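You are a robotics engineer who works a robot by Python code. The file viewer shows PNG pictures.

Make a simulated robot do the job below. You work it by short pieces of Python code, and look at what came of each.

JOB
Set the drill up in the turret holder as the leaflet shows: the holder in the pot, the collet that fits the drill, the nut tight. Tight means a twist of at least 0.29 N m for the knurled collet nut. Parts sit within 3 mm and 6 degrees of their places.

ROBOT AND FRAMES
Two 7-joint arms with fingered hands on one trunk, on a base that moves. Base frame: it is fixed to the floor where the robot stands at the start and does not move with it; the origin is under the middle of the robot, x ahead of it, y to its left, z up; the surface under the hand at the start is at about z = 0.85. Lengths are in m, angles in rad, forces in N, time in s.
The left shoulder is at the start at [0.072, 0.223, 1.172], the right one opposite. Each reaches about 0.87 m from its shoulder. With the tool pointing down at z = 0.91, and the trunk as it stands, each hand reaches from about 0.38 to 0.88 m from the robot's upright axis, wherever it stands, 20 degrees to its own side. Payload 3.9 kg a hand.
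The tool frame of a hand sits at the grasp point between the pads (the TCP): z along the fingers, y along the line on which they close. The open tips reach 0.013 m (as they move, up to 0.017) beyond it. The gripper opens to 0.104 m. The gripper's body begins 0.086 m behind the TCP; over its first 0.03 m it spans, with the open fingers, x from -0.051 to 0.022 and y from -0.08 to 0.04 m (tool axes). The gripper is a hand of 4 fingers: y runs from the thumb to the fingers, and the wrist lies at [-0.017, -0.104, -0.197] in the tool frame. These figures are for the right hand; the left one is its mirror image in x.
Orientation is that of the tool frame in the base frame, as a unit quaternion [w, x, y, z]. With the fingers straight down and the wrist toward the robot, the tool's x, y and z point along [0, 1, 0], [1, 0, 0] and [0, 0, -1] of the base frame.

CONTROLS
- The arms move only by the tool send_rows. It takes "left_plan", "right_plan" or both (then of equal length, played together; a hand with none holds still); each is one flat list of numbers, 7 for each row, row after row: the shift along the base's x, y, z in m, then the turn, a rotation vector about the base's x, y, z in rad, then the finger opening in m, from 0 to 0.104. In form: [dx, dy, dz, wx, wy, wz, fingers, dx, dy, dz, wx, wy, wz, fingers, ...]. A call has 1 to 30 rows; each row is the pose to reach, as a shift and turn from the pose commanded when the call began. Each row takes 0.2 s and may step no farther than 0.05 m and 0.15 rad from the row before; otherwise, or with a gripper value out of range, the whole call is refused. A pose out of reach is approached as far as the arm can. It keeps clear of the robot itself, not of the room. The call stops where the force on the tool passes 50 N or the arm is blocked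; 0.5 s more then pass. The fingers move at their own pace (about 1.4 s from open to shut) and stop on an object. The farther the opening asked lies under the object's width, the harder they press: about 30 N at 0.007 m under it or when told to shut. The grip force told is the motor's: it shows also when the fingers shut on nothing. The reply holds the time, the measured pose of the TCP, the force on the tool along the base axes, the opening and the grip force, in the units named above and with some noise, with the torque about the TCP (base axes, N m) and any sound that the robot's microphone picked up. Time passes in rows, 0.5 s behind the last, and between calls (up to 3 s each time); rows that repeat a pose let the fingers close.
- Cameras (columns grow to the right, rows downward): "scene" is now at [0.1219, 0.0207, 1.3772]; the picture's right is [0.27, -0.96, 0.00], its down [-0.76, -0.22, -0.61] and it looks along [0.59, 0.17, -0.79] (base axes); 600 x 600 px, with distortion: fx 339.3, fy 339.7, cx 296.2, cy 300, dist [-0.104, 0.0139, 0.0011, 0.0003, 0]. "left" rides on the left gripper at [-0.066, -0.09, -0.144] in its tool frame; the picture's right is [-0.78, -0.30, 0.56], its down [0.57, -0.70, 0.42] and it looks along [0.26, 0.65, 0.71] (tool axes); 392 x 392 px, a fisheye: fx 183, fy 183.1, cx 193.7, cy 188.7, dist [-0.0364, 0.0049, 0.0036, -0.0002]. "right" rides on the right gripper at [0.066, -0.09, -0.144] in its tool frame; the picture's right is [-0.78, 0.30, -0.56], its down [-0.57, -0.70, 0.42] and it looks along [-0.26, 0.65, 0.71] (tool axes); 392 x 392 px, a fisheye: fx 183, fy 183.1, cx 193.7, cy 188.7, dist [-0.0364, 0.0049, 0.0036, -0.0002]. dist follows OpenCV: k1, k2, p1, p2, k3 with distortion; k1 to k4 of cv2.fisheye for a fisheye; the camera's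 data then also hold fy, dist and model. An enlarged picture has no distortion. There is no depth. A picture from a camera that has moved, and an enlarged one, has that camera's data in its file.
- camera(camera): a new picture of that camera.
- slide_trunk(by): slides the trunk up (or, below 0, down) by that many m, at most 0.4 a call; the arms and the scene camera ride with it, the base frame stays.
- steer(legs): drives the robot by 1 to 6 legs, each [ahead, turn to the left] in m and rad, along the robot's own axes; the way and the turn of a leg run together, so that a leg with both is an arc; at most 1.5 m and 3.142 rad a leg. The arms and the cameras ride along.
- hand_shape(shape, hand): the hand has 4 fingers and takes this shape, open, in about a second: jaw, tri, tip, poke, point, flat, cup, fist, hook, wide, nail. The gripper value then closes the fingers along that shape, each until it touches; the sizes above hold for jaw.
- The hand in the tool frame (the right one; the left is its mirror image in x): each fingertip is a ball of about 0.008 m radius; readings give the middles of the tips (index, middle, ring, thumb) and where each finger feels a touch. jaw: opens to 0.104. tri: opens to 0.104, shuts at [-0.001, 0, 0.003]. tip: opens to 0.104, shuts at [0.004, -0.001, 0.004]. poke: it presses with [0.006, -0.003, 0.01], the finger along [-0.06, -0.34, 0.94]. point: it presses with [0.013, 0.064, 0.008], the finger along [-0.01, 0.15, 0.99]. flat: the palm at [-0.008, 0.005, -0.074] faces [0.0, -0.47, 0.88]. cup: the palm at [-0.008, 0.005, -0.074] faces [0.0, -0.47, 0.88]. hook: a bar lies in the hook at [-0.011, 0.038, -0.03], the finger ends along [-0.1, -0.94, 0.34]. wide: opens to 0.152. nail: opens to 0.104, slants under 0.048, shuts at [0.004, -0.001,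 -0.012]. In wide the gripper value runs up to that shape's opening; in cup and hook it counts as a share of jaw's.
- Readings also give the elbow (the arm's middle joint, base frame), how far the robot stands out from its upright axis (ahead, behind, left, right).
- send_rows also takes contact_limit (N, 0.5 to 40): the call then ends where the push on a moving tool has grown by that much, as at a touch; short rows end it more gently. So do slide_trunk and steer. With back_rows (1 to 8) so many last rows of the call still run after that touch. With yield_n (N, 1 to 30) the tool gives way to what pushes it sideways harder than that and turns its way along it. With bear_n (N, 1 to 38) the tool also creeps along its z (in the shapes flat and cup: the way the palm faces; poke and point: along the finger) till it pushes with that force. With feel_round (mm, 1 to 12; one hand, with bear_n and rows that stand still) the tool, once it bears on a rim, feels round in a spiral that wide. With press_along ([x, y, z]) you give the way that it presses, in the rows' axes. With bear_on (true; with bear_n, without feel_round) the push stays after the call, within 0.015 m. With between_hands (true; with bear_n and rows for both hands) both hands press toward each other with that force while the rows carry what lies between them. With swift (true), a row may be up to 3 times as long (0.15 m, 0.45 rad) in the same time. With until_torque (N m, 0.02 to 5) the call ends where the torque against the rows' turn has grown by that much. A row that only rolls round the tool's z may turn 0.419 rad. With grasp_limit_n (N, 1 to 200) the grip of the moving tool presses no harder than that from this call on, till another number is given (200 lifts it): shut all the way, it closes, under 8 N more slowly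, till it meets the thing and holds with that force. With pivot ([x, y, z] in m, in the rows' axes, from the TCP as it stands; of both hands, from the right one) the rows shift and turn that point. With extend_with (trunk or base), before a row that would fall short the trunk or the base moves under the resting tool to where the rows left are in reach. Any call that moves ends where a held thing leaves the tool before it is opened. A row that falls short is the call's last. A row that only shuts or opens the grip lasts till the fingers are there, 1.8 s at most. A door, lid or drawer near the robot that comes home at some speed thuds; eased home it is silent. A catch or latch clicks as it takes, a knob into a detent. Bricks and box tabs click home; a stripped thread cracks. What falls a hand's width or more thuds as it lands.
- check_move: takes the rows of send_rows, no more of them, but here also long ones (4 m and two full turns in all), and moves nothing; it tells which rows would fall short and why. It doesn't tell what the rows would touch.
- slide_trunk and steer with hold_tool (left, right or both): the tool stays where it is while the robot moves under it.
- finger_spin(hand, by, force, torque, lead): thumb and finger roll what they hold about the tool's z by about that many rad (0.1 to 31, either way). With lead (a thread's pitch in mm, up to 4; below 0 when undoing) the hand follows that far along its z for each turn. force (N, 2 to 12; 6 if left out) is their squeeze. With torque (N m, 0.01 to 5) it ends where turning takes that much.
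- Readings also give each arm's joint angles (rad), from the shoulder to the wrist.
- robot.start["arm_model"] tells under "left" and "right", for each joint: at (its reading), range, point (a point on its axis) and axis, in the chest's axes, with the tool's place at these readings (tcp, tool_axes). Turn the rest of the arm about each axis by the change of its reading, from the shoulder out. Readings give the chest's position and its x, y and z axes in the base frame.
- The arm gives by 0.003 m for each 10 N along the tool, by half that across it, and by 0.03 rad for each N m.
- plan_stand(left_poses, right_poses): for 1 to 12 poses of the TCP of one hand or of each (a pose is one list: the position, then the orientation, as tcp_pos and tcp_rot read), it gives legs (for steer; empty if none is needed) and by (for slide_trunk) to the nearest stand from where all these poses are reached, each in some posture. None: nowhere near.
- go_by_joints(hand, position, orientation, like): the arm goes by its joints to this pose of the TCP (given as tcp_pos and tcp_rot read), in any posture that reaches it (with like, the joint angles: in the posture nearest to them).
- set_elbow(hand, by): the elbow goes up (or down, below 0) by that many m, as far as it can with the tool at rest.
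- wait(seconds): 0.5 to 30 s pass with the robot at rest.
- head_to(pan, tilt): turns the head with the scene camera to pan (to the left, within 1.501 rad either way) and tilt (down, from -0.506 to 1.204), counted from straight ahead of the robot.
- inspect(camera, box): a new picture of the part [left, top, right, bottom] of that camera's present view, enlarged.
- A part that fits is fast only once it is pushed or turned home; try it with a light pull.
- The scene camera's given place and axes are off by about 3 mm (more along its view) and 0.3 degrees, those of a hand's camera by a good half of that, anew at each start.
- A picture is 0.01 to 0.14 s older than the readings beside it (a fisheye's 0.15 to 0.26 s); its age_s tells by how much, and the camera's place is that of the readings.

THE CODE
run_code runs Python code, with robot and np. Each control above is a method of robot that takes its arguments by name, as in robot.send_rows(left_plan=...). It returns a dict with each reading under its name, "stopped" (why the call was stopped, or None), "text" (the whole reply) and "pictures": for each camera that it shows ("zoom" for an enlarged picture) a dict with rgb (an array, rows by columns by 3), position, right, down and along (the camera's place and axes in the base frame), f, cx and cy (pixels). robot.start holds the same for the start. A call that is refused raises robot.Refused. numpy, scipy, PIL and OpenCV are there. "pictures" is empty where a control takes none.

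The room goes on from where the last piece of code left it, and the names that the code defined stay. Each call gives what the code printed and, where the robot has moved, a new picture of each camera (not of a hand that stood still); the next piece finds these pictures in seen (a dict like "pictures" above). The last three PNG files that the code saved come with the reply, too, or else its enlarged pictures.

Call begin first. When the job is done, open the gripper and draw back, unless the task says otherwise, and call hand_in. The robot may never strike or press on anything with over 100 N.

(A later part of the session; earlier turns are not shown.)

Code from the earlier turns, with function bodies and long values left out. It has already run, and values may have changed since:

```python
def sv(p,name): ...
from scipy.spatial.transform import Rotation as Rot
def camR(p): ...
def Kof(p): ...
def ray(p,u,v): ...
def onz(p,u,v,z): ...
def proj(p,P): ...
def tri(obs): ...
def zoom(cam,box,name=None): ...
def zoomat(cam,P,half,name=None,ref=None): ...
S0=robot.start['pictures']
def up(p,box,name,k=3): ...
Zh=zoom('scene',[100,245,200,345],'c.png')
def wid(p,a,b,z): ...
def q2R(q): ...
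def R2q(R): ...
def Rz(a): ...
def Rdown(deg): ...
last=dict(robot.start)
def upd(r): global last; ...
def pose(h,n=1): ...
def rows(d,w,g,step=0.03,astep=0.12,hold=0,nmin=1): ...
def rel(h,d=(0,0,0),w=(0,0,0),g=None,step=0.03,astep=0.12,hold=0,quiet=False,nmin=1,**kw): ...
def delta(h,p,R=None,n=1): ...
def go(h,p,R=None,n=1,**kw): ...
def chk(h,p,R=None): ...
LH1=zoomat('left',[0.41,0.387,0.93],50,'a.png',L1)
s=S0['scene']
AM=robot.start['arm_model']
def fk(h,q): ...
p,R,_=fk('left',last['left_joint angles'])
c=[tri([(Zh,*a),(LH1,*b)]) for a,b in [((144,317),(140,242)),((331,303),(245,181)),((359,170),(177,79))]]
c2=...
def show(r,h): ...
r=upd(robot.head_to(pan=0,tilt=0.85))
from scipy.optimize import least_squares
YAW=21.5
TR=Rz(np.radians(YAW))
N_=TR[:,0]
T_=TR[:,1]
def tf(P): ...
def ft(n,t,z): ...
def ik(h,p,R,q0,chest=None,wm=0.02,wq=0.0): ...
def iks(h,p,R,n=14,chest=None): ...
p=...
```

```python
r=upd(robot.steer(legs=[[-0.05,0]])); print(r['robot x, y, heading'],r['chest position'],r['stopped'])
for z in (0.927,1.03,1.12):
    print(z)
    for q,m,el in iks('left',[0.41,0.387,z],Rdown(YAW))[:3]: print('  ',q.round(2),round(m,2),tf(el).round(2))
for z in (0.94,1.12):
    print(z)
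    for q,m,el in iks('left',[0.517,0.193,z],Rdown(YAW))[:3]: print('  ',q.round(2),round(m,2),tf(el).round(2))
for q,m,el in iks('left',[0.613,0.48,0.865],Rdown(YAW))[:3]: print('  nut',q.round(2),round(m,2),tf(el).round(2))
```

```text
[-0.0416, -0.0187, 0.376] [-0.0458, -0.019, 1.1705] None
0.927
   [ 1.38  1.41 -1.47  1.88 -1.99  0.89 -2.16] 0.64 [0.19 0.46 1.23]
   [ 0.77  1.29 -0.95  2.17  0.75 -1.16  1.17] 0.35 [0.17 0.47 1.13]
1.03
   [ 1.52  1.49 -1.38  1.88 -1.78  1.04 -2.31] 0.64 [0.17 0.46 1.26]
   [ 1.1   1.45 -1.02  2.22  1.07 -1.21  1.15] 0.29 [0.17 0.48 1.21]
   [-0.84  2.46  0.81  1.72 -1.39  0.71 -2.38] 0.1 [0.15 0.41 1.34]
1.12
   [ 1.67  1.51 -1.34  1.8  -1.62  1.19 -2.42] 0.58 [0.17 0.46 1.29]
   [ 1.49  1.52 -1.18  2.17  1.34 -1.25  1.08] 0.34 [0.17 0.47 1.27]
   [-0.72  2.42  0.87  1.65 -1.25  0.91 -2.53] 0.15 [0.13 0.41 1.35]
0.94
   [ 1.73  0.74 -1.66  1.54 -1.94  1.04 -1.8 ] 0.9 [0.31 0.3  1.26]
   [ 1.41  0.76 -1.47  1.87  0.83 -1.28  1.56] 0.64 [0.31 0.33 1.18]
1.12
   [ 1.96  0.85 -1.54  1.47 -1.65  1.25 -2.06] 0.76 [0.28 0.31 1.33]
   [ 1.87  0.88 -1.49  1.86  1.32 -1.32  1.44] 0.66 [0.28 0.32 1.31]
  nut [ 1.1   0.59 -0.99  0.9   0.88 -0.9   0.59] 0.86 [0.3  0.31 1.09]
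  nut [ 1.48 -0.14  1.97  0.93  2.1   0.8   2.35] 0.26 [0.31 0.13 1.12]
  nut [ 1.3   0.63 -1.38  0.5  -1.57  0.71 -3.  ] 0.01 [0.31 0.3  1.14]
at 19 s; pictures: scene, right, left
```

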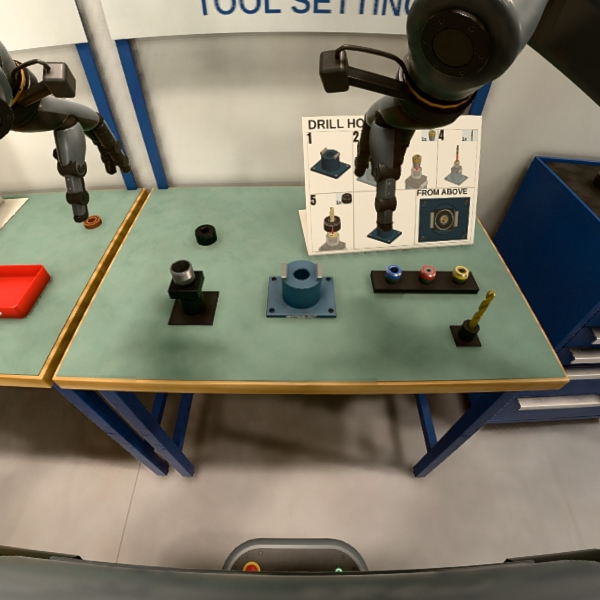

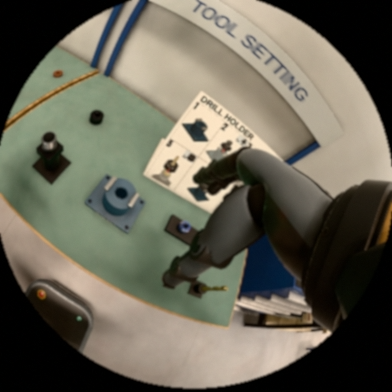

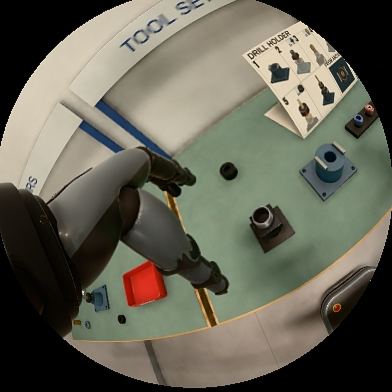

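```python
go('right',ft(0.50,-0.36,1.16),Rdown(YAW),hold=1)
r=upd(robot.go_by_joints(hand='left',position=[0.41,0.387,1.15],orientation=R2q(Rdown(YAW)),like=[1.49,1.52,-1.18,2.17,1.34,-1.25,1.08])); show(r,'left')
```

```text
right t 21.7 p [ 0.5967 -0.153   1.1605] yaw 21.4 z [ 0.  0. -1.] F [0.1, -0.2, -0.1] M [0.02, 0.0, 0.0] gap 0.1035 gf 0.0 stop None
   > right joints allow a turn about the tool's z of: [2.443, 0.0]
    q [0.869, 1.745, -0.487, 1.663, -1.477, 1.274, -2.871]
left t 26.0 p [0.411  0.3865 1.1501] yaw 21.6 z [-0.0022 -0.0033 -1.    ] F [-0.3, 0.0, 0.8] M [-0.03, 0.03, -0.02] gap 0.1035 gf 0.1 stop None
    q [1.48, 1.492, -1.077, 2.128, 1.391, -1.339, 1.04]
at 26 s; pictures: scene, right, left
```

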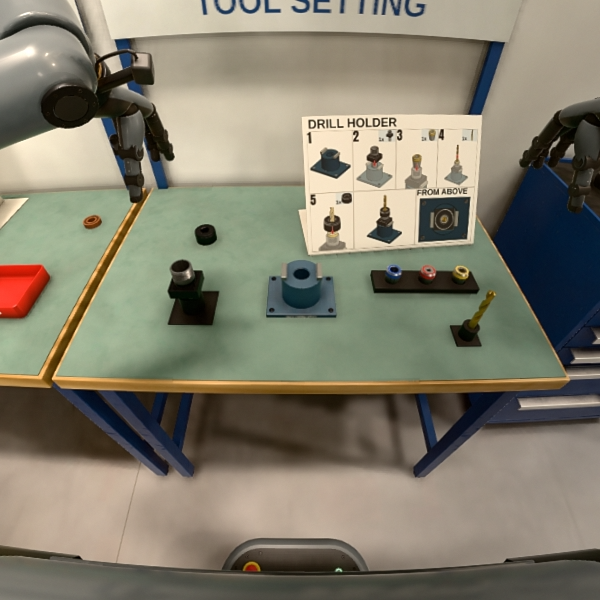

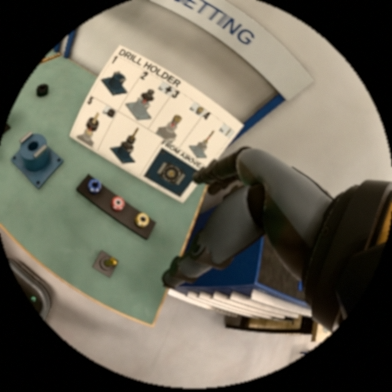

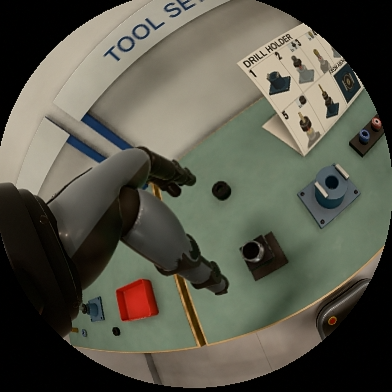

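```python
S1=robot.camera(camera='scene')['pictures']['scene']
SP=zoomat('scene',[0.517,0.193,0.895],50,'a.png',S1)
SH=zoomat('scene',[0.41,0.387,0.92],50,None,S1)
SN=zoomat('scene',[0.613,0.48,0.87],50,None,S1)
go('left',[0.517,0.193,1.12],Rdown(YAW))
go('left',[0.517,0.193,1.0],Rdown(YAW),hold=2)
LP2=zoomat('left',[0.517,0.193,0.905],45,'b.png')
up(LP2,(0,0,392,392),'b.png',2)
go('left',ft(0.50,0.06,1.0),Rdown(YAW),hold=2)
LP3=zoomat('left',[0.517,0.193,0.905],45,'c.png')
up(LP3,(0,0,392,392),'c.png',2)
```

```text
left t 28.7 p [0.5172 0.1944 1.1194] yaw 21.3 z [ 0.0028  0.0005 -1.    ] F [1.3, -0.9, 0.3] M [-0.03, 0.0, -0.03] gap 0.1035 gf 0.0 stop None
   > left joints allow a turn about the tool's z of: [2.443, -1.745]
    q [1.663, 0.831, -1.25, 1.841, 1.183, -1.475, 1.382]
left t 30.9 p [0.5143 0.193  1.0012] yaw 21.6 z [-0.0005  0.0028 -1.    ] F [0.21, -0.1, -0.18] M [-0.05, 0.01, 0.02] gap 0.1035 gf 0.1 stop None
   > left joints allow a turn about the tool's z of: [2.618, -2.094]
    q [1.497, 0.805, -1.393, 1.906, 0.956, -1.356, 1.515]
left t 32.6 p [0.4437 0.2393 0.9984] yaw 21.6 z [-0.0005  0.0028 -1.    ] F [-0.69, 0.17, 0.23] M [0.0, 0.02, -0.03] gap 0.1035 gf 0.2 stop None
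   > left joints allow a turn about the tool's z of: [4.189, -1.745]
    q [1.421, 1.084, -1.377, 2.21, 0.927, -1.347, 1.545]
at 33 s; pictures: scene, left, a.png, b.png, c.png
```

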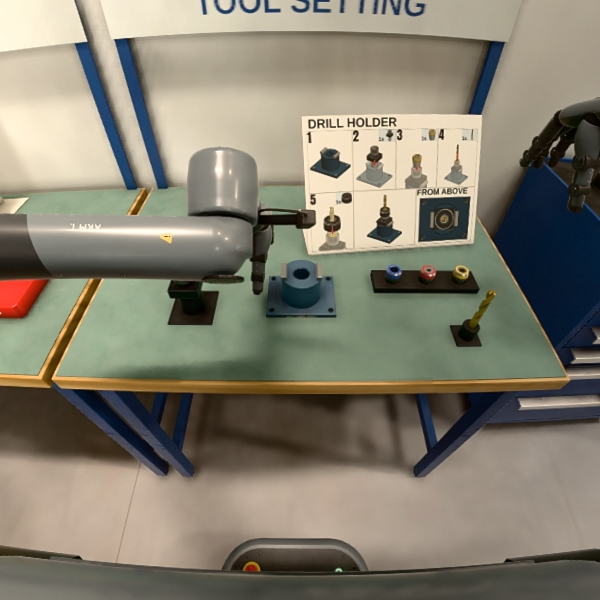

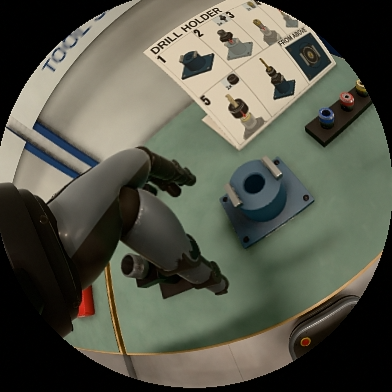

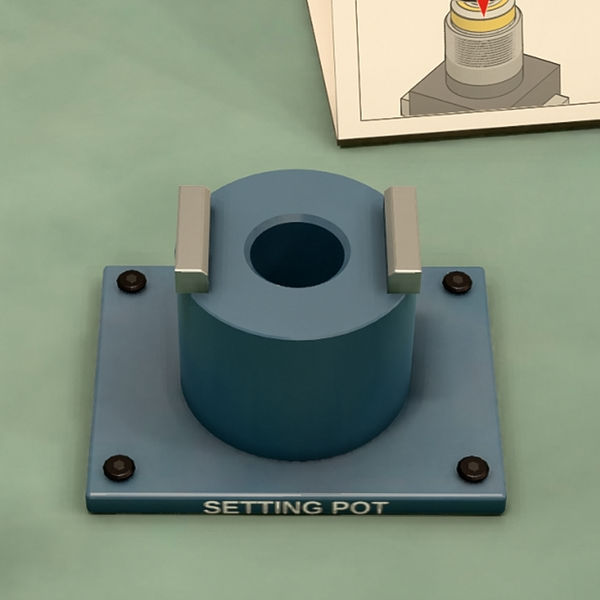

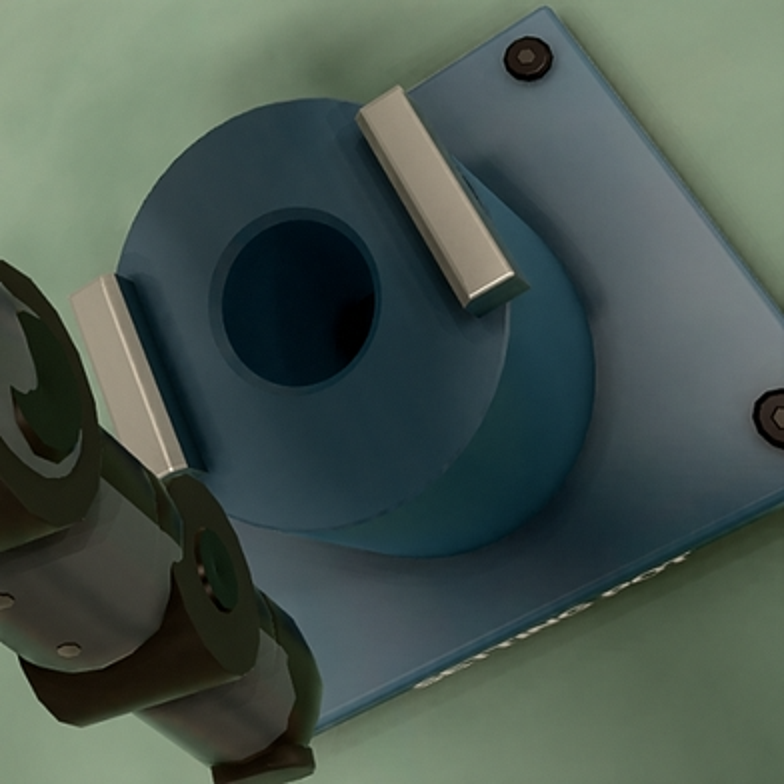

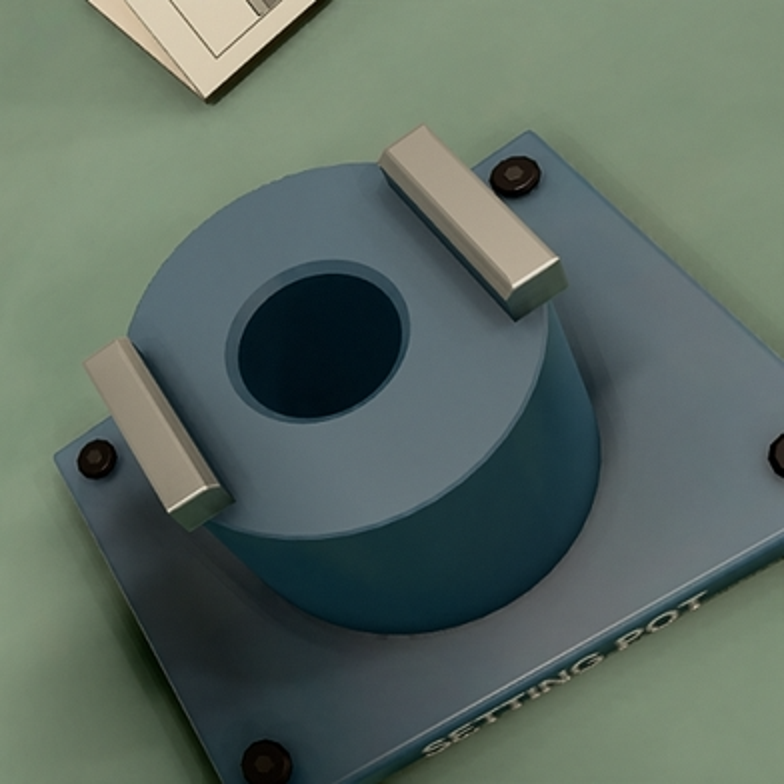

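```python
def h2(u,v,k=2): return ((u+.5)/k-.5,(v+.5)/k-.5)
def circfit(obs,x0,fixz=None,fixr=None):
    def un(x):
        return x[0],x[1],(fixz if fixz is not None else x[2]),(fixr if fixr is not None else x[3])
    def f(x):
        a,b,z,rr=un(x)
        return np.r_[[np.hypot(*(onz(p,u,v,z)[:2]-[a,b]))-rr for p,pts in obs for u,v in pts],1e-6*(x-x0)]
    s=least_squares(f,x0); return np.array(un(s.x)),np.abs(s.fun).max()
o2=(LP2,[h2(*a) for a in [(209,306),(381,297),(300,207),(292,395)]])
o3=(LP3,[h2(*a) for a in [(225,355),(410,328),(330,260),(305,423)]])
os_=(SP,[(244,252),(351,250),(297,214),(297,288)])
x0=np.array([0.517,0.193,0.92,0.017])
for o in ([o2,o3],[o2,os_],[o3,os_],[o2,o3,os_]): print(circfit(o,x0))
for o in (o2,o3,os_): print(circfit([o],x0,fixz=0.92))
print('bolt',tri([(LP2,*h2(527,58)),(LP3,*h2(514,174)),(SP,457,281)]))
k=[tri([(LP2,*h2(*a)),(LP3,*h2(*b)),(SP,*c)]) for a,b,c in [((401,86),(423,125),(415,186)),((515,272),(560,258),(421,269)),((479,318),(517,321),(387,293)),((207,470),(235,502),(210,292))]]
for x in k: print(x, tf(x[0]))
d=k[0][0]-k[1][0]; print(np.degrees(np.arctan2(d[1],d[0])))
c=[onz(SP,u,v,0.86) for u,v in [(86,495),(506,495),(485,267),(105,266)]]
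print(np.mean(c,0),[np.degrees(np.arctan2(*(c[i]-c[j])[[1,0]])) for i,j in ((0,1),(3,2),(3,0),(2,1))])
go('left',ft(0.50,0.06,1.04),Rdown(YAW))
go('left',[0.41,0.387,1.04],Rdown(YAW))
go('left',[0.41,0.387,1.0],Rdown(YAW),hold=2)
LH2=zoomat('left',[0.41,0.387,0.94],48); up(LH2,(0,0,392,392),'b.png',2); sv(SH,'a.png')
```

```text
(array([0.5189, 0.1929, 0.9234, 0.0173]), np.float64(0.0008250005088306332))
(array([0.5216, 0.1962, 0.9145, 0.0178]), np.float64(0.0014854248394646705))
(array([0.526 , 0.1957, 0.9101, 0.018 ]), np.float64(0.001044719820966964))
(array([0.5217, 0.1951, 0.9154, 0.0178]), np.float64(0.0020411310353384664))
(array([0.5203, 0.1951, 0.92  , 0.0176]), np.float64(6.458962104056998e-06))
(array([0.5203, 0.1929, 0.92  , 0.0175]), np.float64(5.442480776025188e-05))
(array([0.5161, 0.1929, 0.92  , 0.0173]), np.float64(0.00010750976830821435))
bolt (array([0.5859, 0.1558, 0.8563]), [np.float64(0.0012994465571188661), np.float64(0.0019853308149298675), np.float64(0.0013989041816619009)])
(array([0.5548, 0.1655, 0.926 ]), [np.float64(0.001049186593116938), np.float64(0.0016001251824305652), np.float64(0.0012660593643849067)]) [ 0.5769 -0.0494  0.926 ]
(array([0.5167, 0.1504, 0.9276]), [np.float64(0.0009799876185506552), np.float64(0.0016943539523877594), np.float64(0.0011909004202162116)]) [ 0.5359 -0.0494  0.9276]
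(array([0.5127, 0.1601, 0.9173]), [np.float64(0.001258780030397553), np.float64(0.0018896615961696997), np.float64(0.001240579136071385)]) [ 0.5357 -0.039   0.9173]
(array([0.4914, 0.214 , 0.918 ]), [np.float64(0.0017469450392444644), np.float64(0.0009923983254442634), np.float64(0.0012991043440814956)]) [0.5356 0.019  0.918 ]
21.60238590811422
[0.516  0.1929 0.86  ] [np.float64(111.59819608667335), np.float64(111.38428584121121), np.float64(21.239086352554903), np.float64(21.207323744927983)]
left t 33.9 p [0.4445 0.2387 1.0398] yaw 21.6 z [-0.0005  0.0028 -1.    ] F [0.4, 0.0, 0.4] M [0.01, 0.0, -0.01] gap 0.1035 gf 0.1 stop None
   > left joints allow a turn about the tool's z of: [4.014, -2.269]
    q [1.477, 1.101, -1.307, 2.206, 1.035, -1.395, 1.499]
left t 36.1 p [0.4105 0.388  1.0399] yaw 21.5 z [ 0.0055 -0.0062 -1.    ] F [0.0, -0.4, 0.0] M [0.03, 0.04, 0.01] gap 0.1035 gf 0.0 stop None
   > left joints allow a turn about the tool's z of: [3.665, -2.094]
    q [1.354, 1.515, -1.281, 2.229, 1.129, -1.117, 1.183]
left t 37.6 p [0.4104 0.3863 1.    ] yaw 21.6 z [-0.0033  0.0022 -1.    ] F [-0.05, 0.15, 0.14] M [0.04, 0.02, 0.0] gap 0.1035 gf 0.1 stop None
   > left joints allow a turn about the tool's z of: [3.84, -2.618]
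    q [1.279, 1.485, -1.319, 2.232, 1.007, -1.08, 1.237]
at 38 s; pictures: scene, left, b.png, a.png
```

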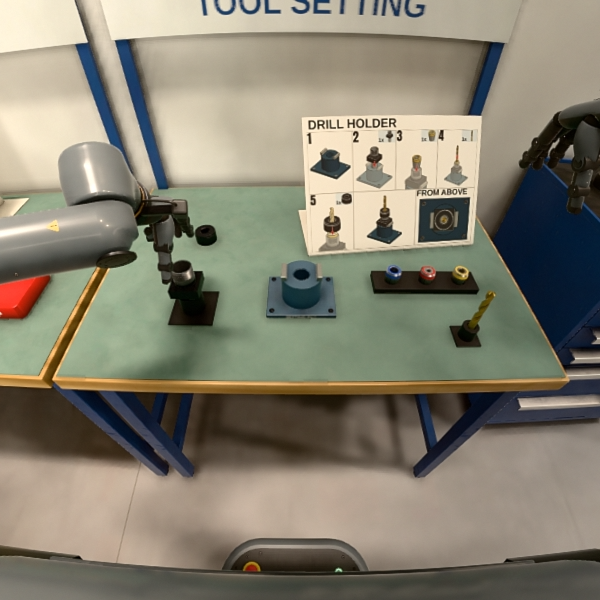

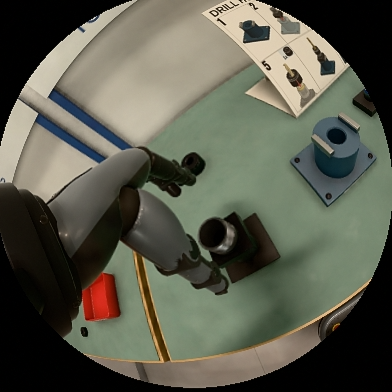

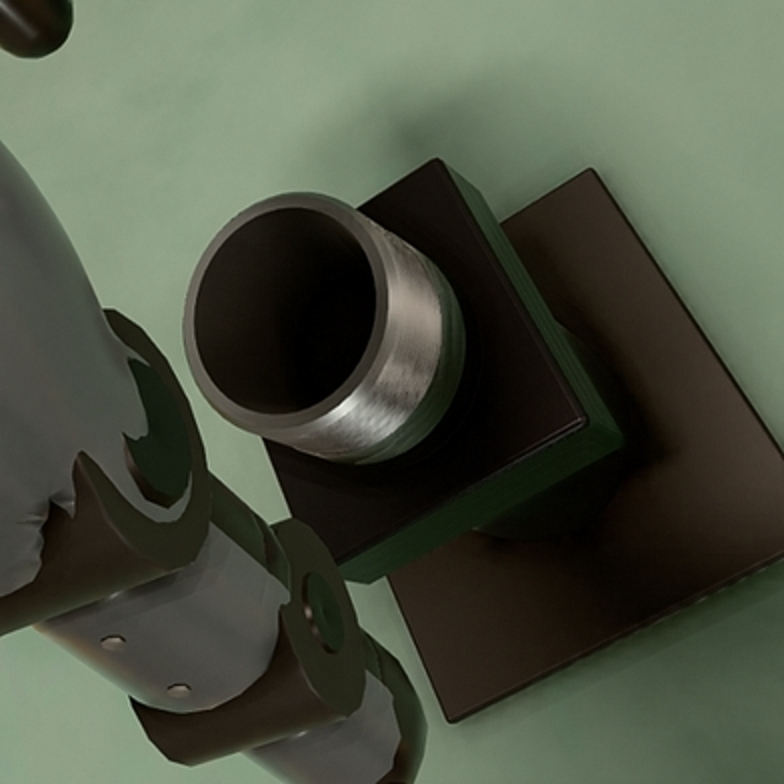

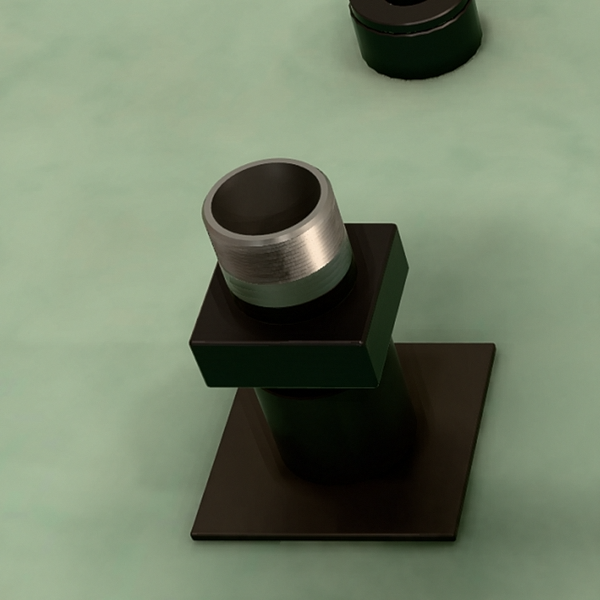

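```python
oh=(LH2,[h2(*a) for a in [(194,318),(376,300),(300,208),(272,413)]])
oh1=(SH,[(210,203),(321,194),(276,163),(258,234)])
x0=np.array([0.41,0.387,0.967,0.017])
print(circfit([oh,oh1],x0)); print(circfit([oh],x0,fixz=0.967),circfit([oh1],x0,fixz=0.967))
for a,b in [((438,158),(397,224)),((586,420),(363,342)),((624,440),(379,386)),((591,167),(495,344)),((450,720),(191,537))]:
    print(tri([(LH2,*h2(*a)),(SH,*b)]))
A=onz(LH2,*h2(438,158),0.93);B=onz(LH2,*h2(586,420),0.93); d=A-B
print(A,B,np.linalg.norm(d),np.degrees(np.arctan2(d[1],d[0])),(A+B)/2+T_*np.linalg.norm(d)/2)
c=[onz(SH,u,v,0.93) for u,v in [(190,342),(363,342),(397,224)]]
print(np.linalg.norm(c[0]-c[1]),np.linalg.norm(c[2]-c[1]),(c[0]+c[2])/2)
```

```text
(array([0.4087, 0.3866, 0.9673, 0.0166]), np.float64(0.000532285892996795))
(array([0.4087, 0.387 , 0.967 , 0.0167]), np.float64(8.874733225451223e-05)) (array([0.4091, 0.3866, 0.967 , 0.0164]), np.float64(0.0003848869870555667))
(array([0.4449, 0.3714, 0.9293]), [np.float64(0.00030412098871538464), np.float64(0.00030412098871540356)])
(array([0.3933, 0.3508, 0.9315]), [np.float64(0.00016346609549581928), np.float64(0.0001634660954959191)])
(array([0.3936, 0.3506, 0.9104]), [np.float64(0.0002704444569797366), np.float64(0.00027044445697971194)])
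(array([0.4677, 0.3622, 0.8514]), [np.float64(8.505778671576357e-05), np.float64(8.505778671560782e-05)])
(array([0.351 , 0.4118, 0.8528]), [np.float64(7.001663198980713e-05), np.float64(7.001663198974362e-05)])
[0.4444 0.3714 0.93  ] [0.3935 0.3513 0.93  ] 0.054684615935919646 21.47176736710296 [0.4089 0.3868 0.93  ]
0.054433686179355345 0.05357336817457683 [0.4095 0.3865 0.93  ]
at 38 s; pictures: none, as the robot has not moved
```

```python
def fine(h,p,R,tol=0.0006,it=3,**kw):
    for i in range(it):
        d,w=delta(h,p,R)
        if np.linalg.norm(d)<tol and np.linalg.norm(w)<0.005: break
        r=rel(h,d,w,hold=2,quiet=True,**kw)
        if r['stopped']: print('STOP',r['stopped']); break
    show(last,h); return last
H0=np.array([0.409,0.3868,0.929])
rel('left',g=0.085,hold=1,quiet=True)
go('left',H0+[0,0,0.025],Rdown(YAW),contact_limit=5,step=0.01)
fine('left',H0,Rdown(YAW),contact_limit=5,step=0.01)
print(last['left_fingertips'])
```

```text
left t 41.7 p [0.4078 0.3862 0.9552] yaw 21.4 z [ 0.0005 -0.0028 -1.    ] F [-0.1, 0.0, 0.1] M [0.01, -0.02, 0.01] gap 0.0855 gf 0.1 stop None
   > left joints allow a turn about the tool's z of: [3.84, -1.92]
    q [1.185, 1.454, -1.358, 2.218, 0.871, -1.021, 1.299]
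left t 46.4 p [0.4091 0.3872 0.9303] yaw 21.4 z [-0.0022  0.0039 -1.    ] F [-0.02, 0.35, 0.12] M [0.01, -0.02, 0.01] gap 0.0855 gf 0.1 stop None
   > left joints allow a turn about the tool's z of: [3.84, -1.92]
    q [1.178, 1.433, -1.419, 2.196, 0.805, -0.99, 1.332]
[[-0.0114, 0.0501, 0.0041], [0.0109, 0.0499, 0.0044], [0.0293, -0.0069, -0.0536], [-0.0001, -0.0505, 0.0028]]
at 46 s; pictures: scene, left
```

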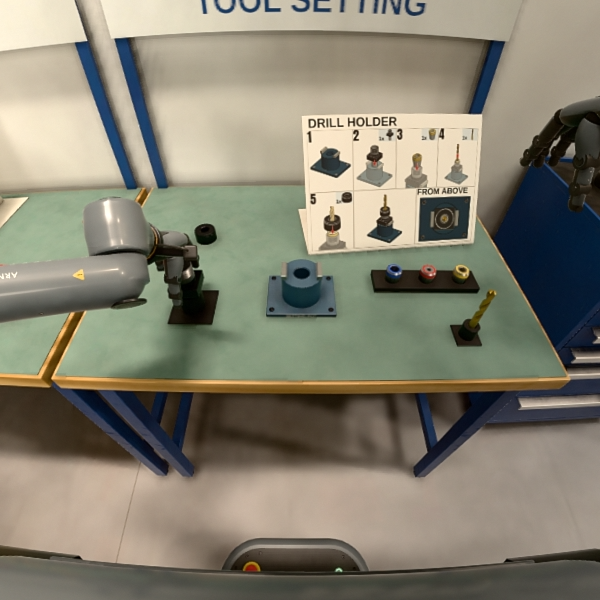

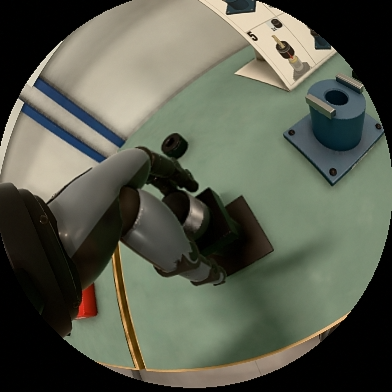

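```python
rel('left',[0,0,-0.002],hold=1,quiet=True)
rel('left',g=0.062,hold=1)
r=rel('left',g=0.042,hold=4); print(r['left_fingertips'])
LH3=zoomat('left',[0.41,0.387,0.93],55); up(LH3,(0,0,392,392),'b.png',2)
z=zoomat('scene',[0.41,0.387,0.92],50,'a.png')
```

```text
left t 48.5 p [0.4087 0.3879 0.9276] yaw 21.4 z [ 0.0011 -0.0056 -1.    ] F [-0.01, -0.13, -0.09] M [-0.03, -0.03, -0.02] gap 0.0615 gf 0.0 stop None
   > left joints allow a turn about the tool's z of: [3.84, -1.92]
    q [1.171, 1.431, -1.419, 2.194, 0.801, -0.979, 1.335]
left t 50.6 p [0.4087 0.3875 0.9265] yaw 21.3 z [ 0.001  -0.0056 -1.    ] F [1.0, 0.1, 0.25] M [0.04, 0.05, -0.04] gap 0.0477 gf 24.1 stop None
   > left_touch: [[-0.0101, 0.0293, 0.0046], [0.0106, 0.0292, 0.0036], -, [-0.0002, -0.0267, 0.0028]]
   > left joints allow a turn about the tool's z of: [3.84, -1.92]
    q [1.173, 1.431, -1.419, 2.192, 0.803, -0.977, 1.333]
[[-0.0103, 0.034, 0.0033], [0.0103, 0.034, 0.004], [0.0301, -0.0054, -0.0639], [0.0002, -0.0332, 0.0027]]
at 51 s; pictures: scene, left, b.png, a.png
```

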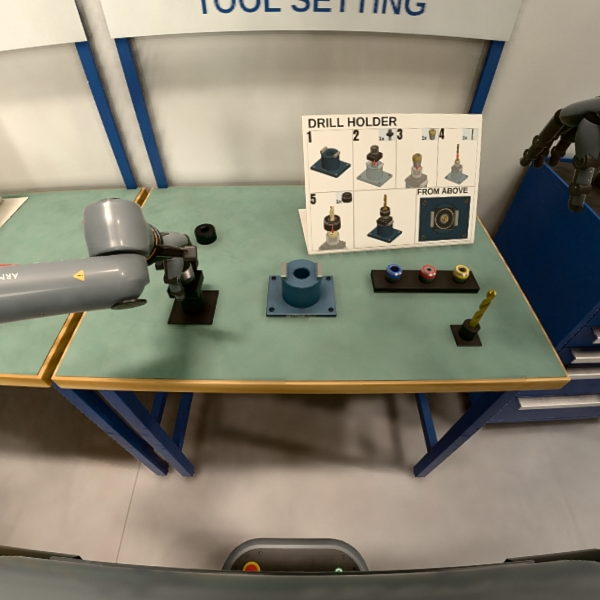

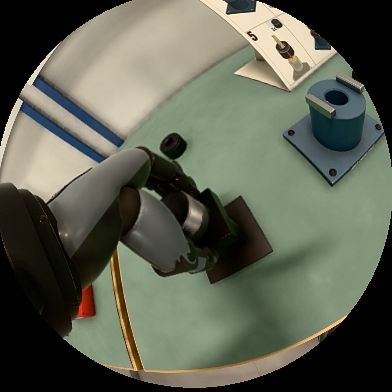

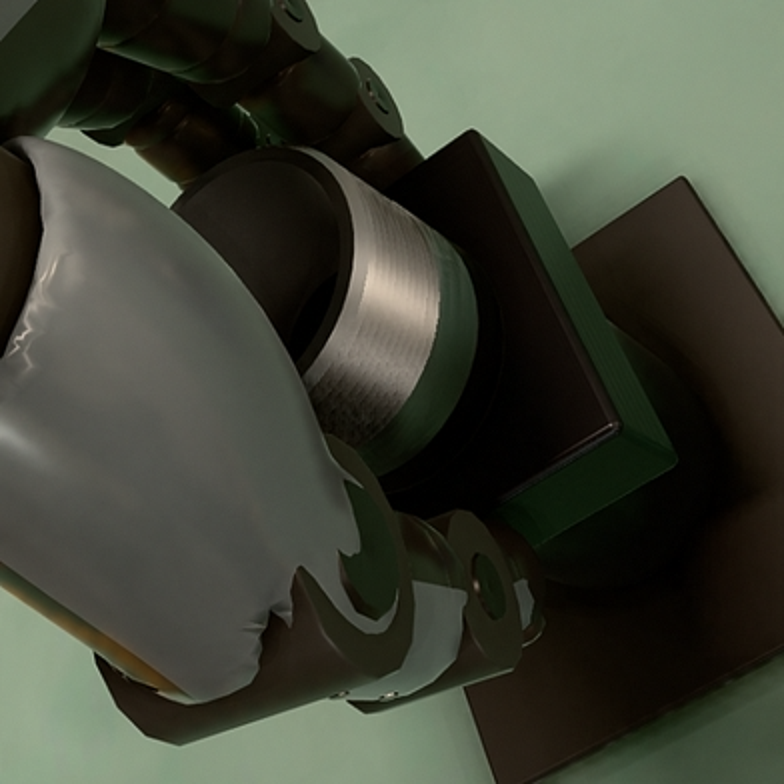

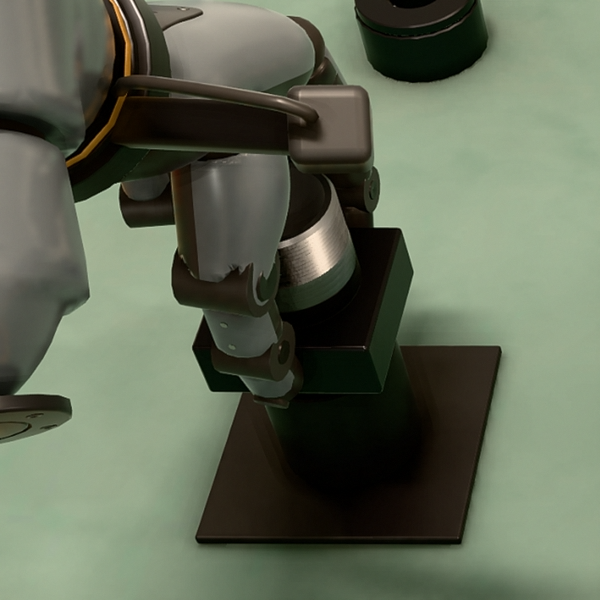

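```python
r=rel('left',g=0.038,hold=3)
r=rel('left',[0,0,0.012],step=0.004,hold=4); print(r['left_fingertips'])
z=zoomat('scene',[0.41,0.387,0.92],50,'a.png')
```

```text
left t 51.6 p [0.4086 0.3875 0.9265] yaw 21.5 z [-0.0006 -0.0044 -1.    ] F [1.32, 0.2, 0.72] M [0.0, 0.04, -0.01] gap 0.0453 gf 30.7 stop None
   > left_touch: [[-0.0105, 0.0286, 0.0037], [0.0114, 0.0286, 0.004], -, [-0.0004, -0.027, 0.0025]]
   > left joints allow a turn about the tool's z of: [3.84, -1.92]
    q [1.173, 1.431, -1.419, 2.192, 0.803, -0.979, 1.333]
left t 54.2 p [0.4084 0.3886 0.9394] yaw 21.5 z [-0.0011 -0.0017 -1.    ] F [-0.06, 0.17, -10.16] M [-0.02, 0.02, -0.01] gap 0.044 gf 25.8 stop None
   > left_touch: [[-0.0104, 0.0278, 0.0039], [0.0112, 0.0283, 0.005], -, [-0.0008, -0.0287, 0.0033]]
   > left joints allow a turn about the tool's z of: [3.84, -1.92]
    q [1.19, 1.449, -1.401, 2.208, 0.84, -0.995, 1.316]
[[-0.0104, 0.0333, 0.0038], [0.011, 0.0326, 0.0037], [0.0301, -0.0054, -0.0639], [-0.0016, -0.0325, 0.0027]]
at 54 s; pictures: scene, left, a.png
```

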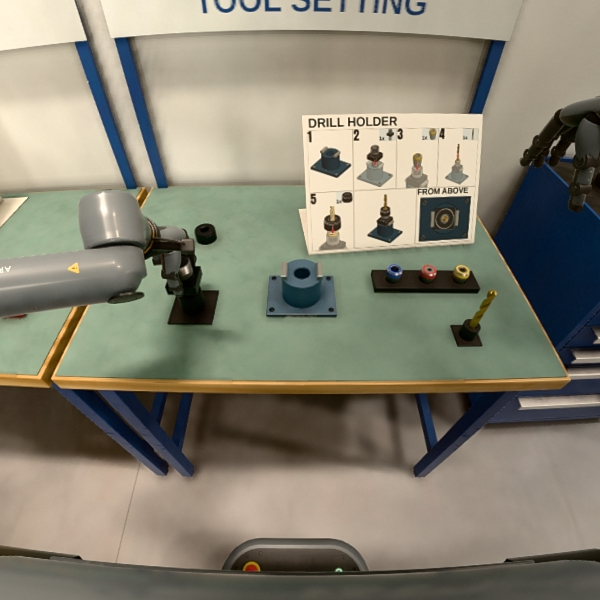

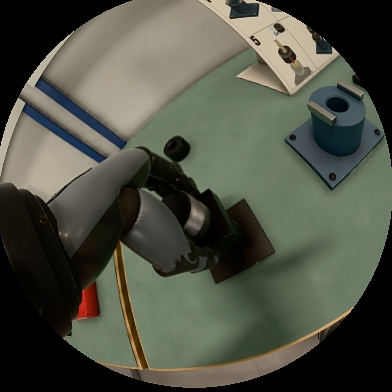

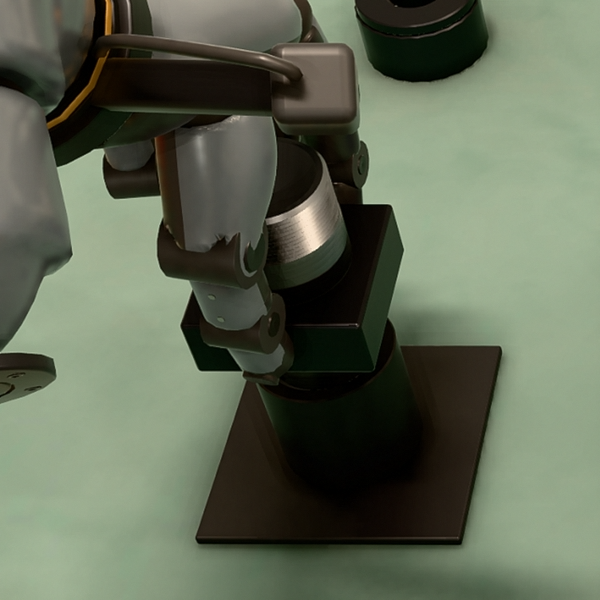

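```python
def intool(h,P,r=None):
    r=r or last; return q2R(r[h+'_tcp_rot']).T@(np.array(P)-r[h+'_tcp_pos'])
BOXH=None
ref=robot.camera(camera='left')['pictures']['left']
r=rel('left',[0,0,0.075],g=0.035,step=0.008,hold=2); print(r['left_fingertips'])
LH4=zoom('left',[160,175,270,285]); up(LH4,(0,0,392,392),'b.png',2)
SH4=zoomat('scene',[0.41,0.387,0.98],50,'a.png')
print({k:v for k,v in LH3.items() if k!='rgb'},{k:v for k,v in LH4.items() if k!='rgb'})
```

```text
left t 56.7 p [0.409  0.3875 1.0141] yaw 21.5 z [-0.0022 -0.0033 -1.    ] F [-0.35, -0.04, -10.11] M [0.01, 0.05, 0.01] gap 0.0433 gf 30.1 stop None
   > left_touch: [[-0.0105, 0.0272, 0.0042], [0.0114, 0.0283, 0.0041], -, [-0.0005, -0.0279, 0.0029]]
   > left joints allow a turn about the tool's z of: [3.84, -2.618]
    q [1.304, 1.506, -1.306, 2.241, 1.054, -1.087, 1.22]
[[-0.0104, 0.0333, 0.0038], [0.011, 0.0326, 0.0037], [0.0301, -0.0054, -0.0639], [-0.0001, -0.0338, 0.0027]]
{'position': array([0.3505, 0.2946, 1.0709]), 'right': array([ 0.0069, -0.8328, -0.5536]), 'down': array([-0.8619,  0.2757, -0.4256]), 'along': array([ 0.5071,  0.4801, -0.7159]), 'f': 569.6, 'cx': 190.7, 'cy': 66.6, 'age_s': 0.231} {'position': array([0.3504, 0.2933, 1.1574]), 'right': array([ 0.0094, -0.8326, -0.5537]), 'down': array([-0.8629,  0.2731, -0.4253]), 'along': array([ 0.5052,  0.4819, -0.7159]), 'f': 547.2, 'cx': 115.0, 'cy': 43.8, 'age_s': 0.22}
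at 57 s; pictures: scene, left, b.png, a.png
```

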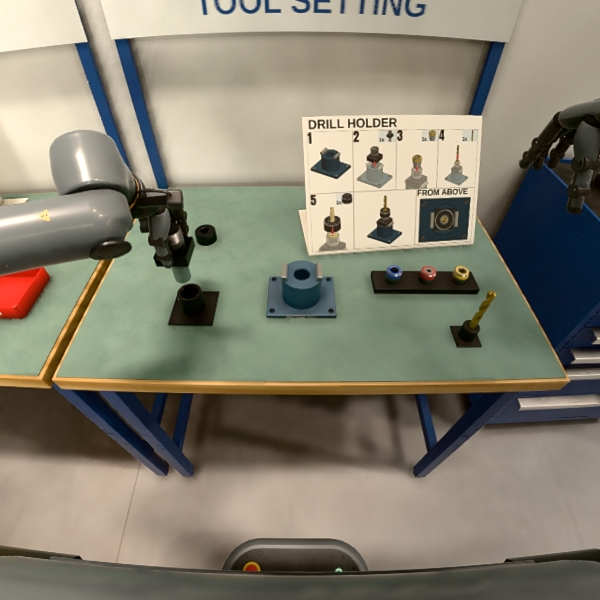

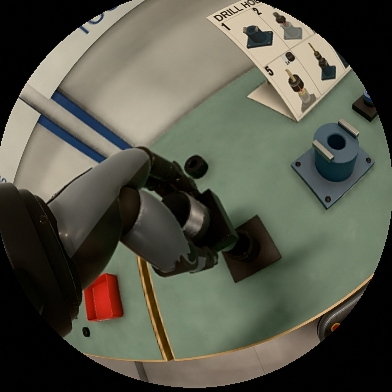

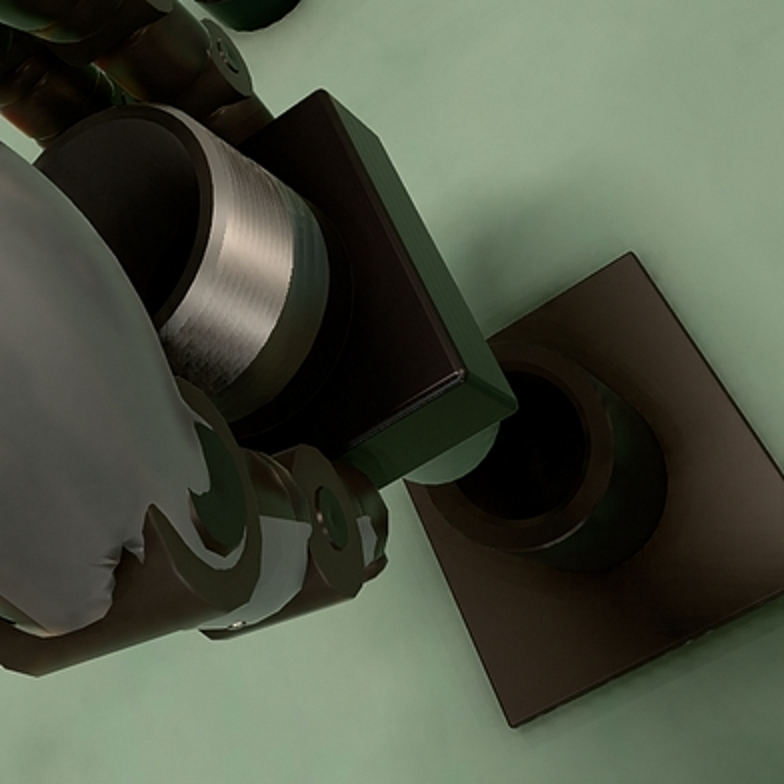

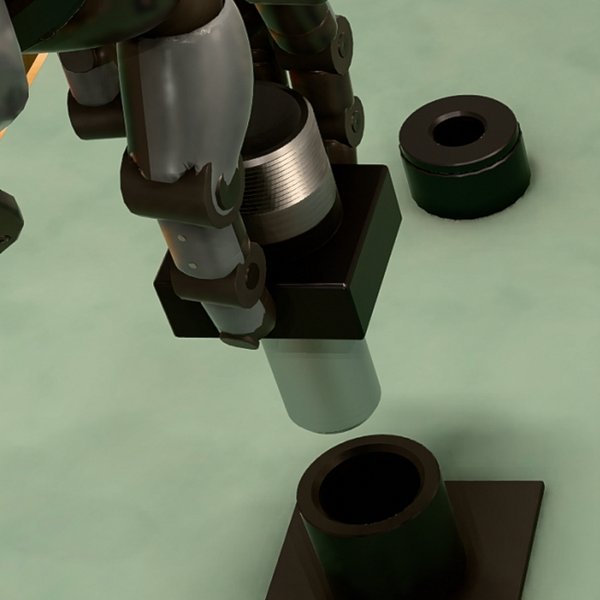

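```python
for a,b in [((322,90),(386,165)),((465,373),(350,284)),((517,409),(364,338))]:
    X,e=tri([(LH4,*h2(*a)),(SH4,*b)]); print(X,e[0],intool('left',X))
for z in (0.945,0.95,0.955): print(z,circfit([(SH4,[(290,418),(330,433),(365,420),(381,392)])],np.array([0.41,0.387,z,0.015]),fixz=z))
POT=np.array([0.519,0.194,0.92])
p,R=pose('left')
r=rel('left',[POT[0]-p[0],POT[1]-p[1],0.0],step=0.015,hold=1)
fine('left',[POT[0],POT[1],1.003],Rdown(YAW),step=0.005)
LH5=zoom('left',[160,175,280,295]); up(LH5,(0,0,392,392),'b.png',2)
SH5=zoomat('scene',POT+[0,0,0.03],50,'a.png')
RH5=zoomat('right',POT+[0,0,0.03],25,'c.png')
```

```text
[0.4459 0.3723 1.0121] 0.0006880846460110333 [-0.0276  0.0288  0.002 ]
[0.3932 0.35   1.0142] 1.3678110219468057e-05 [-0.029  -0.0284  0.    ]
[0.3926 0.3506 0.9936] 0.00017937436606573916 [-0.0283 -0.0287  0.0206]
0.945 (array([0.4043, 0.3835, 0.945 , 0.0146]), np.float64(1.9424048027049876e-05))
0.95 (array([0.4005, 0.3794, 0.95  , 0.0145]), np.float64(1.9201229845623377e-05))
0.955 (array([0.3967, 0.3753, 0.955 , 0.0143]), np.float64(1.897834464568114e-05))
left t 60.9 p [0.5193 0.1934 1.0136] yaw 21.4 z [ 0.0017 -0.0011 -1.    ] F [0.6, -0.6, -10.0] M [-0.01, 0.01, 0.01] gap 0.0433 gf 30.5 stop None
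   > left_touch: [[-0.0095, 0.0285, 0.0036], [0.011, 0.0283, 0.0042], -, [0.0006, -0.028, 0.003]]
   > left joints allow a turn about the tool's z of: [2.618, -1.92]
    q [1.517, 0.806, -1.372, 1.895, 0.984, -1.365, 1.494]
left t 64.9 p [0.5188 0.1949 1.0032] yaw 21.5 z [-0.0039 -0.0022 -1.    ] F [0.03, -0.21, -9.98] M [0.03, 0.01, 0.01] gap 0.0433 gf 30.5 stop None
   > left_touch: [[-0.0098, 0.0278, 0.0036], [0.0107, 0.0282, 0.0038], -, [0.0, -0.0279, 0.0031]]
   > left joints allow a turn about the tool's z of: [2.618, -2.094]
    q [1.499, 0.801, -1.381, 1.89, 0.97, -1.356, 1.496]
at 65 s; pictures: scene, left, b.png, a.png, c.png
```

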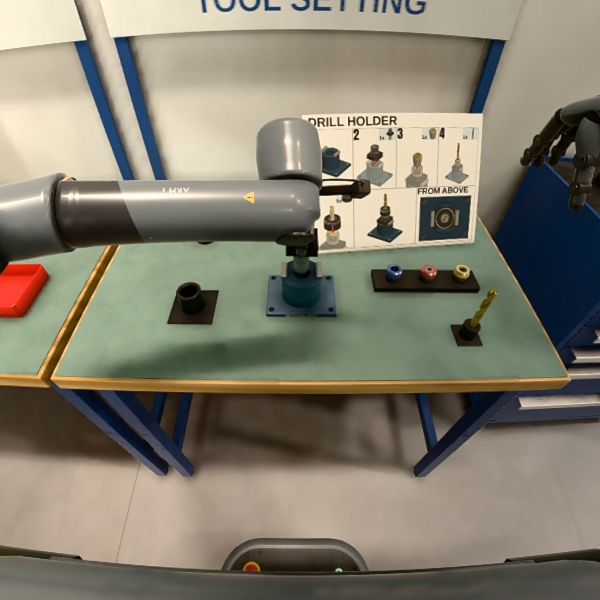

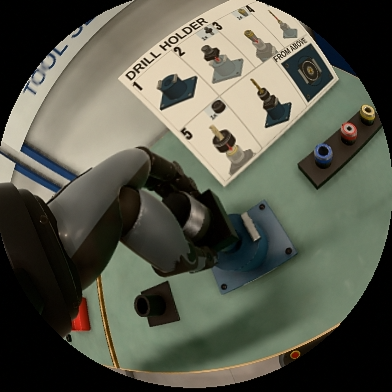

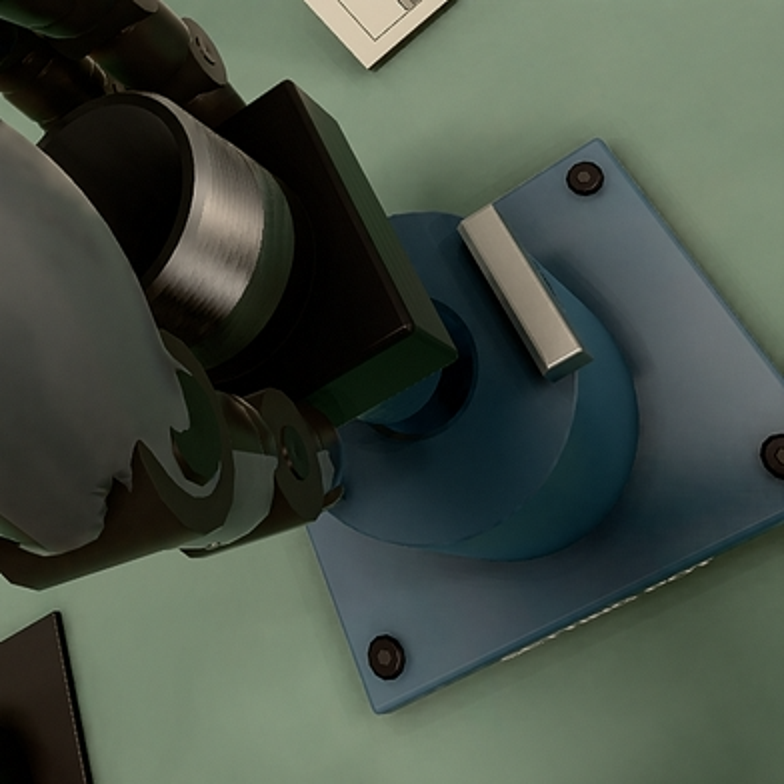

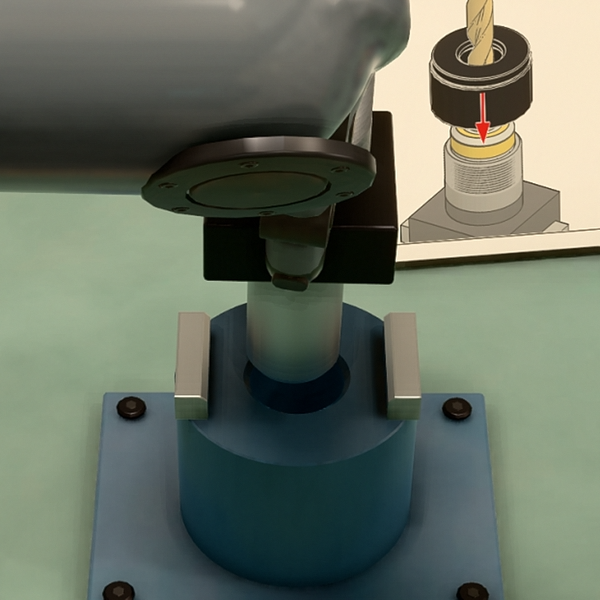

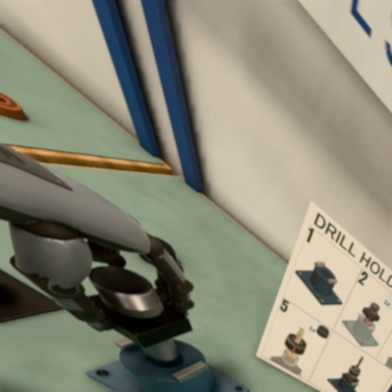

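```python
for a,b in [((289,80),(391,112)),((411,328),(397,226)),((458,357),(394,283))]:
    X,e=tri([(LH5,*h2(*a)),(SH5,*b)]); print(X,e[0],intool('left',X))
sb_s=(SH5,[(248,360),(262,375),(294,383),(325,374),(339,358)])
sb_l=(LH5,[h2(*a) for a in [(360,417),(380,423),(405,419),(427,402),(439,378)]])
ho_s=(SH5,[(244,378),(351,378),(297,415),(265,407),(332,405)])
ho_l=(LH5,[h2(*a) for a in [(440,298),(468,320),(479,360),(465,407),(430,436),(395,442),(360,430)]])
for z in (0.925,0.93):
  print('shank',z,[tf(circfit([o],np.r_[POT,0.015],fixz=z,fixr=0.0143)[0][:3]) for o in (sb_s,sb_l)])
print(circfit([sb_s,sb_l],np.r_[POT,0.015]))
print('hole',[tf(circfit([o],np.r_[POT,0.015],fixz=0.92,fixr=0.0175)[0][:3]) for o in (ho_s,ho_l)])
print(circfit([ho_s,ho_l],np.r_[POT,0.015]))
print(tf(last['left_tcp_pos']))
```

```text
[0.5574 0.1792 1.    ] 2.2815046022367003e-05 [-0.0287  0.0302  0.003 ]
[0.5033 0.1582 1.0033] 0.0006173241855951774 [-0.0285 -0.0278  0.0001]
[0.5032 0.1582 0.9821] 0.0003549785369537577 [-0.0284 -0.0279  0.0212]
shank 0.925 [array([ 0.557 , -0.0082,  0.925 ]), array([ 0.5547, -0.0076,  0.925 ])]
shank 0.93 [array([ 0.552 , -0.0081,  0.93  ]), array([ 0.553 , -0.0091,  0.93  ])]
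(array([0.519 , 0.1956, 0.9283, 0.015 ]), np.float64(0.0003511946526452616))
hole [array([ 0.5513, -0.0095,  0.92  ]), array([ 0.5528, -0.0111,  0.92  ])]
(array([0.5196, 0.1942, 0.9181, 0.0187]), np.float64(0.0012397300616113216))
[ 0.5541 -0.0088  1.0032]
at 65 s; pictures: none, as the robot has not moved
```

```python
rel('left',-0.0006*N_,-0.018*N_,hold=1)
r=rel('left',[0,0,-0.025],step=0.003,contact_limit=7)
LH6=zoom('left',[160,175,280,295]); up(LH6,(0,0,392,392),'b.png',2)
SH6=zoomat('scene',POT+[0,0,0.03],50,'a.png')
```

```text
left t 65.7 p [0.5185 0.1952 1.0031] yaw 21.4 z [ 0.0048 -0.0178 -0.9998] F [0.6, -1.1, -9.9] M [0.04, 0.04, 0.01] gap 0.0433 gf 29.8 stop None
   > left_touch: [[-0.01, 0.0279, 0.0046], [0.0117, 0.0282, 0.004], -, [0.0, -0.028, 0.0031]]
   > left joints allow a turn about the tool's z of: [2.618, -2.094]
    q [1.489, 0.813, -1.374, 1.901, 0.963, -1.34, 1.503]
left t 67.8 p [0.519  0.1947 0.978 ] yaw 21.4 z [ 0.0048 -0.0178 -0.9998] F [-0.2, -0.4, -9.1] M [-0.01, 0.01, -0.01] gap 0.0431 gf 29.9 stop None
   > left_touch: [[-0.0103, 0.0276, 0.0035], [0.0104, 0.0273, 0.0046], -, [0.0004, -0.0274, 0.0029]]
   > left joints allow a turn about the tool's z of: [2.618, -2.094]
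    q [1.456, 0.799, -1.408, 1.894, 0.911, -1.312, 1.527]
at 68 s; pictures: scene, left, b.png, a.png
```

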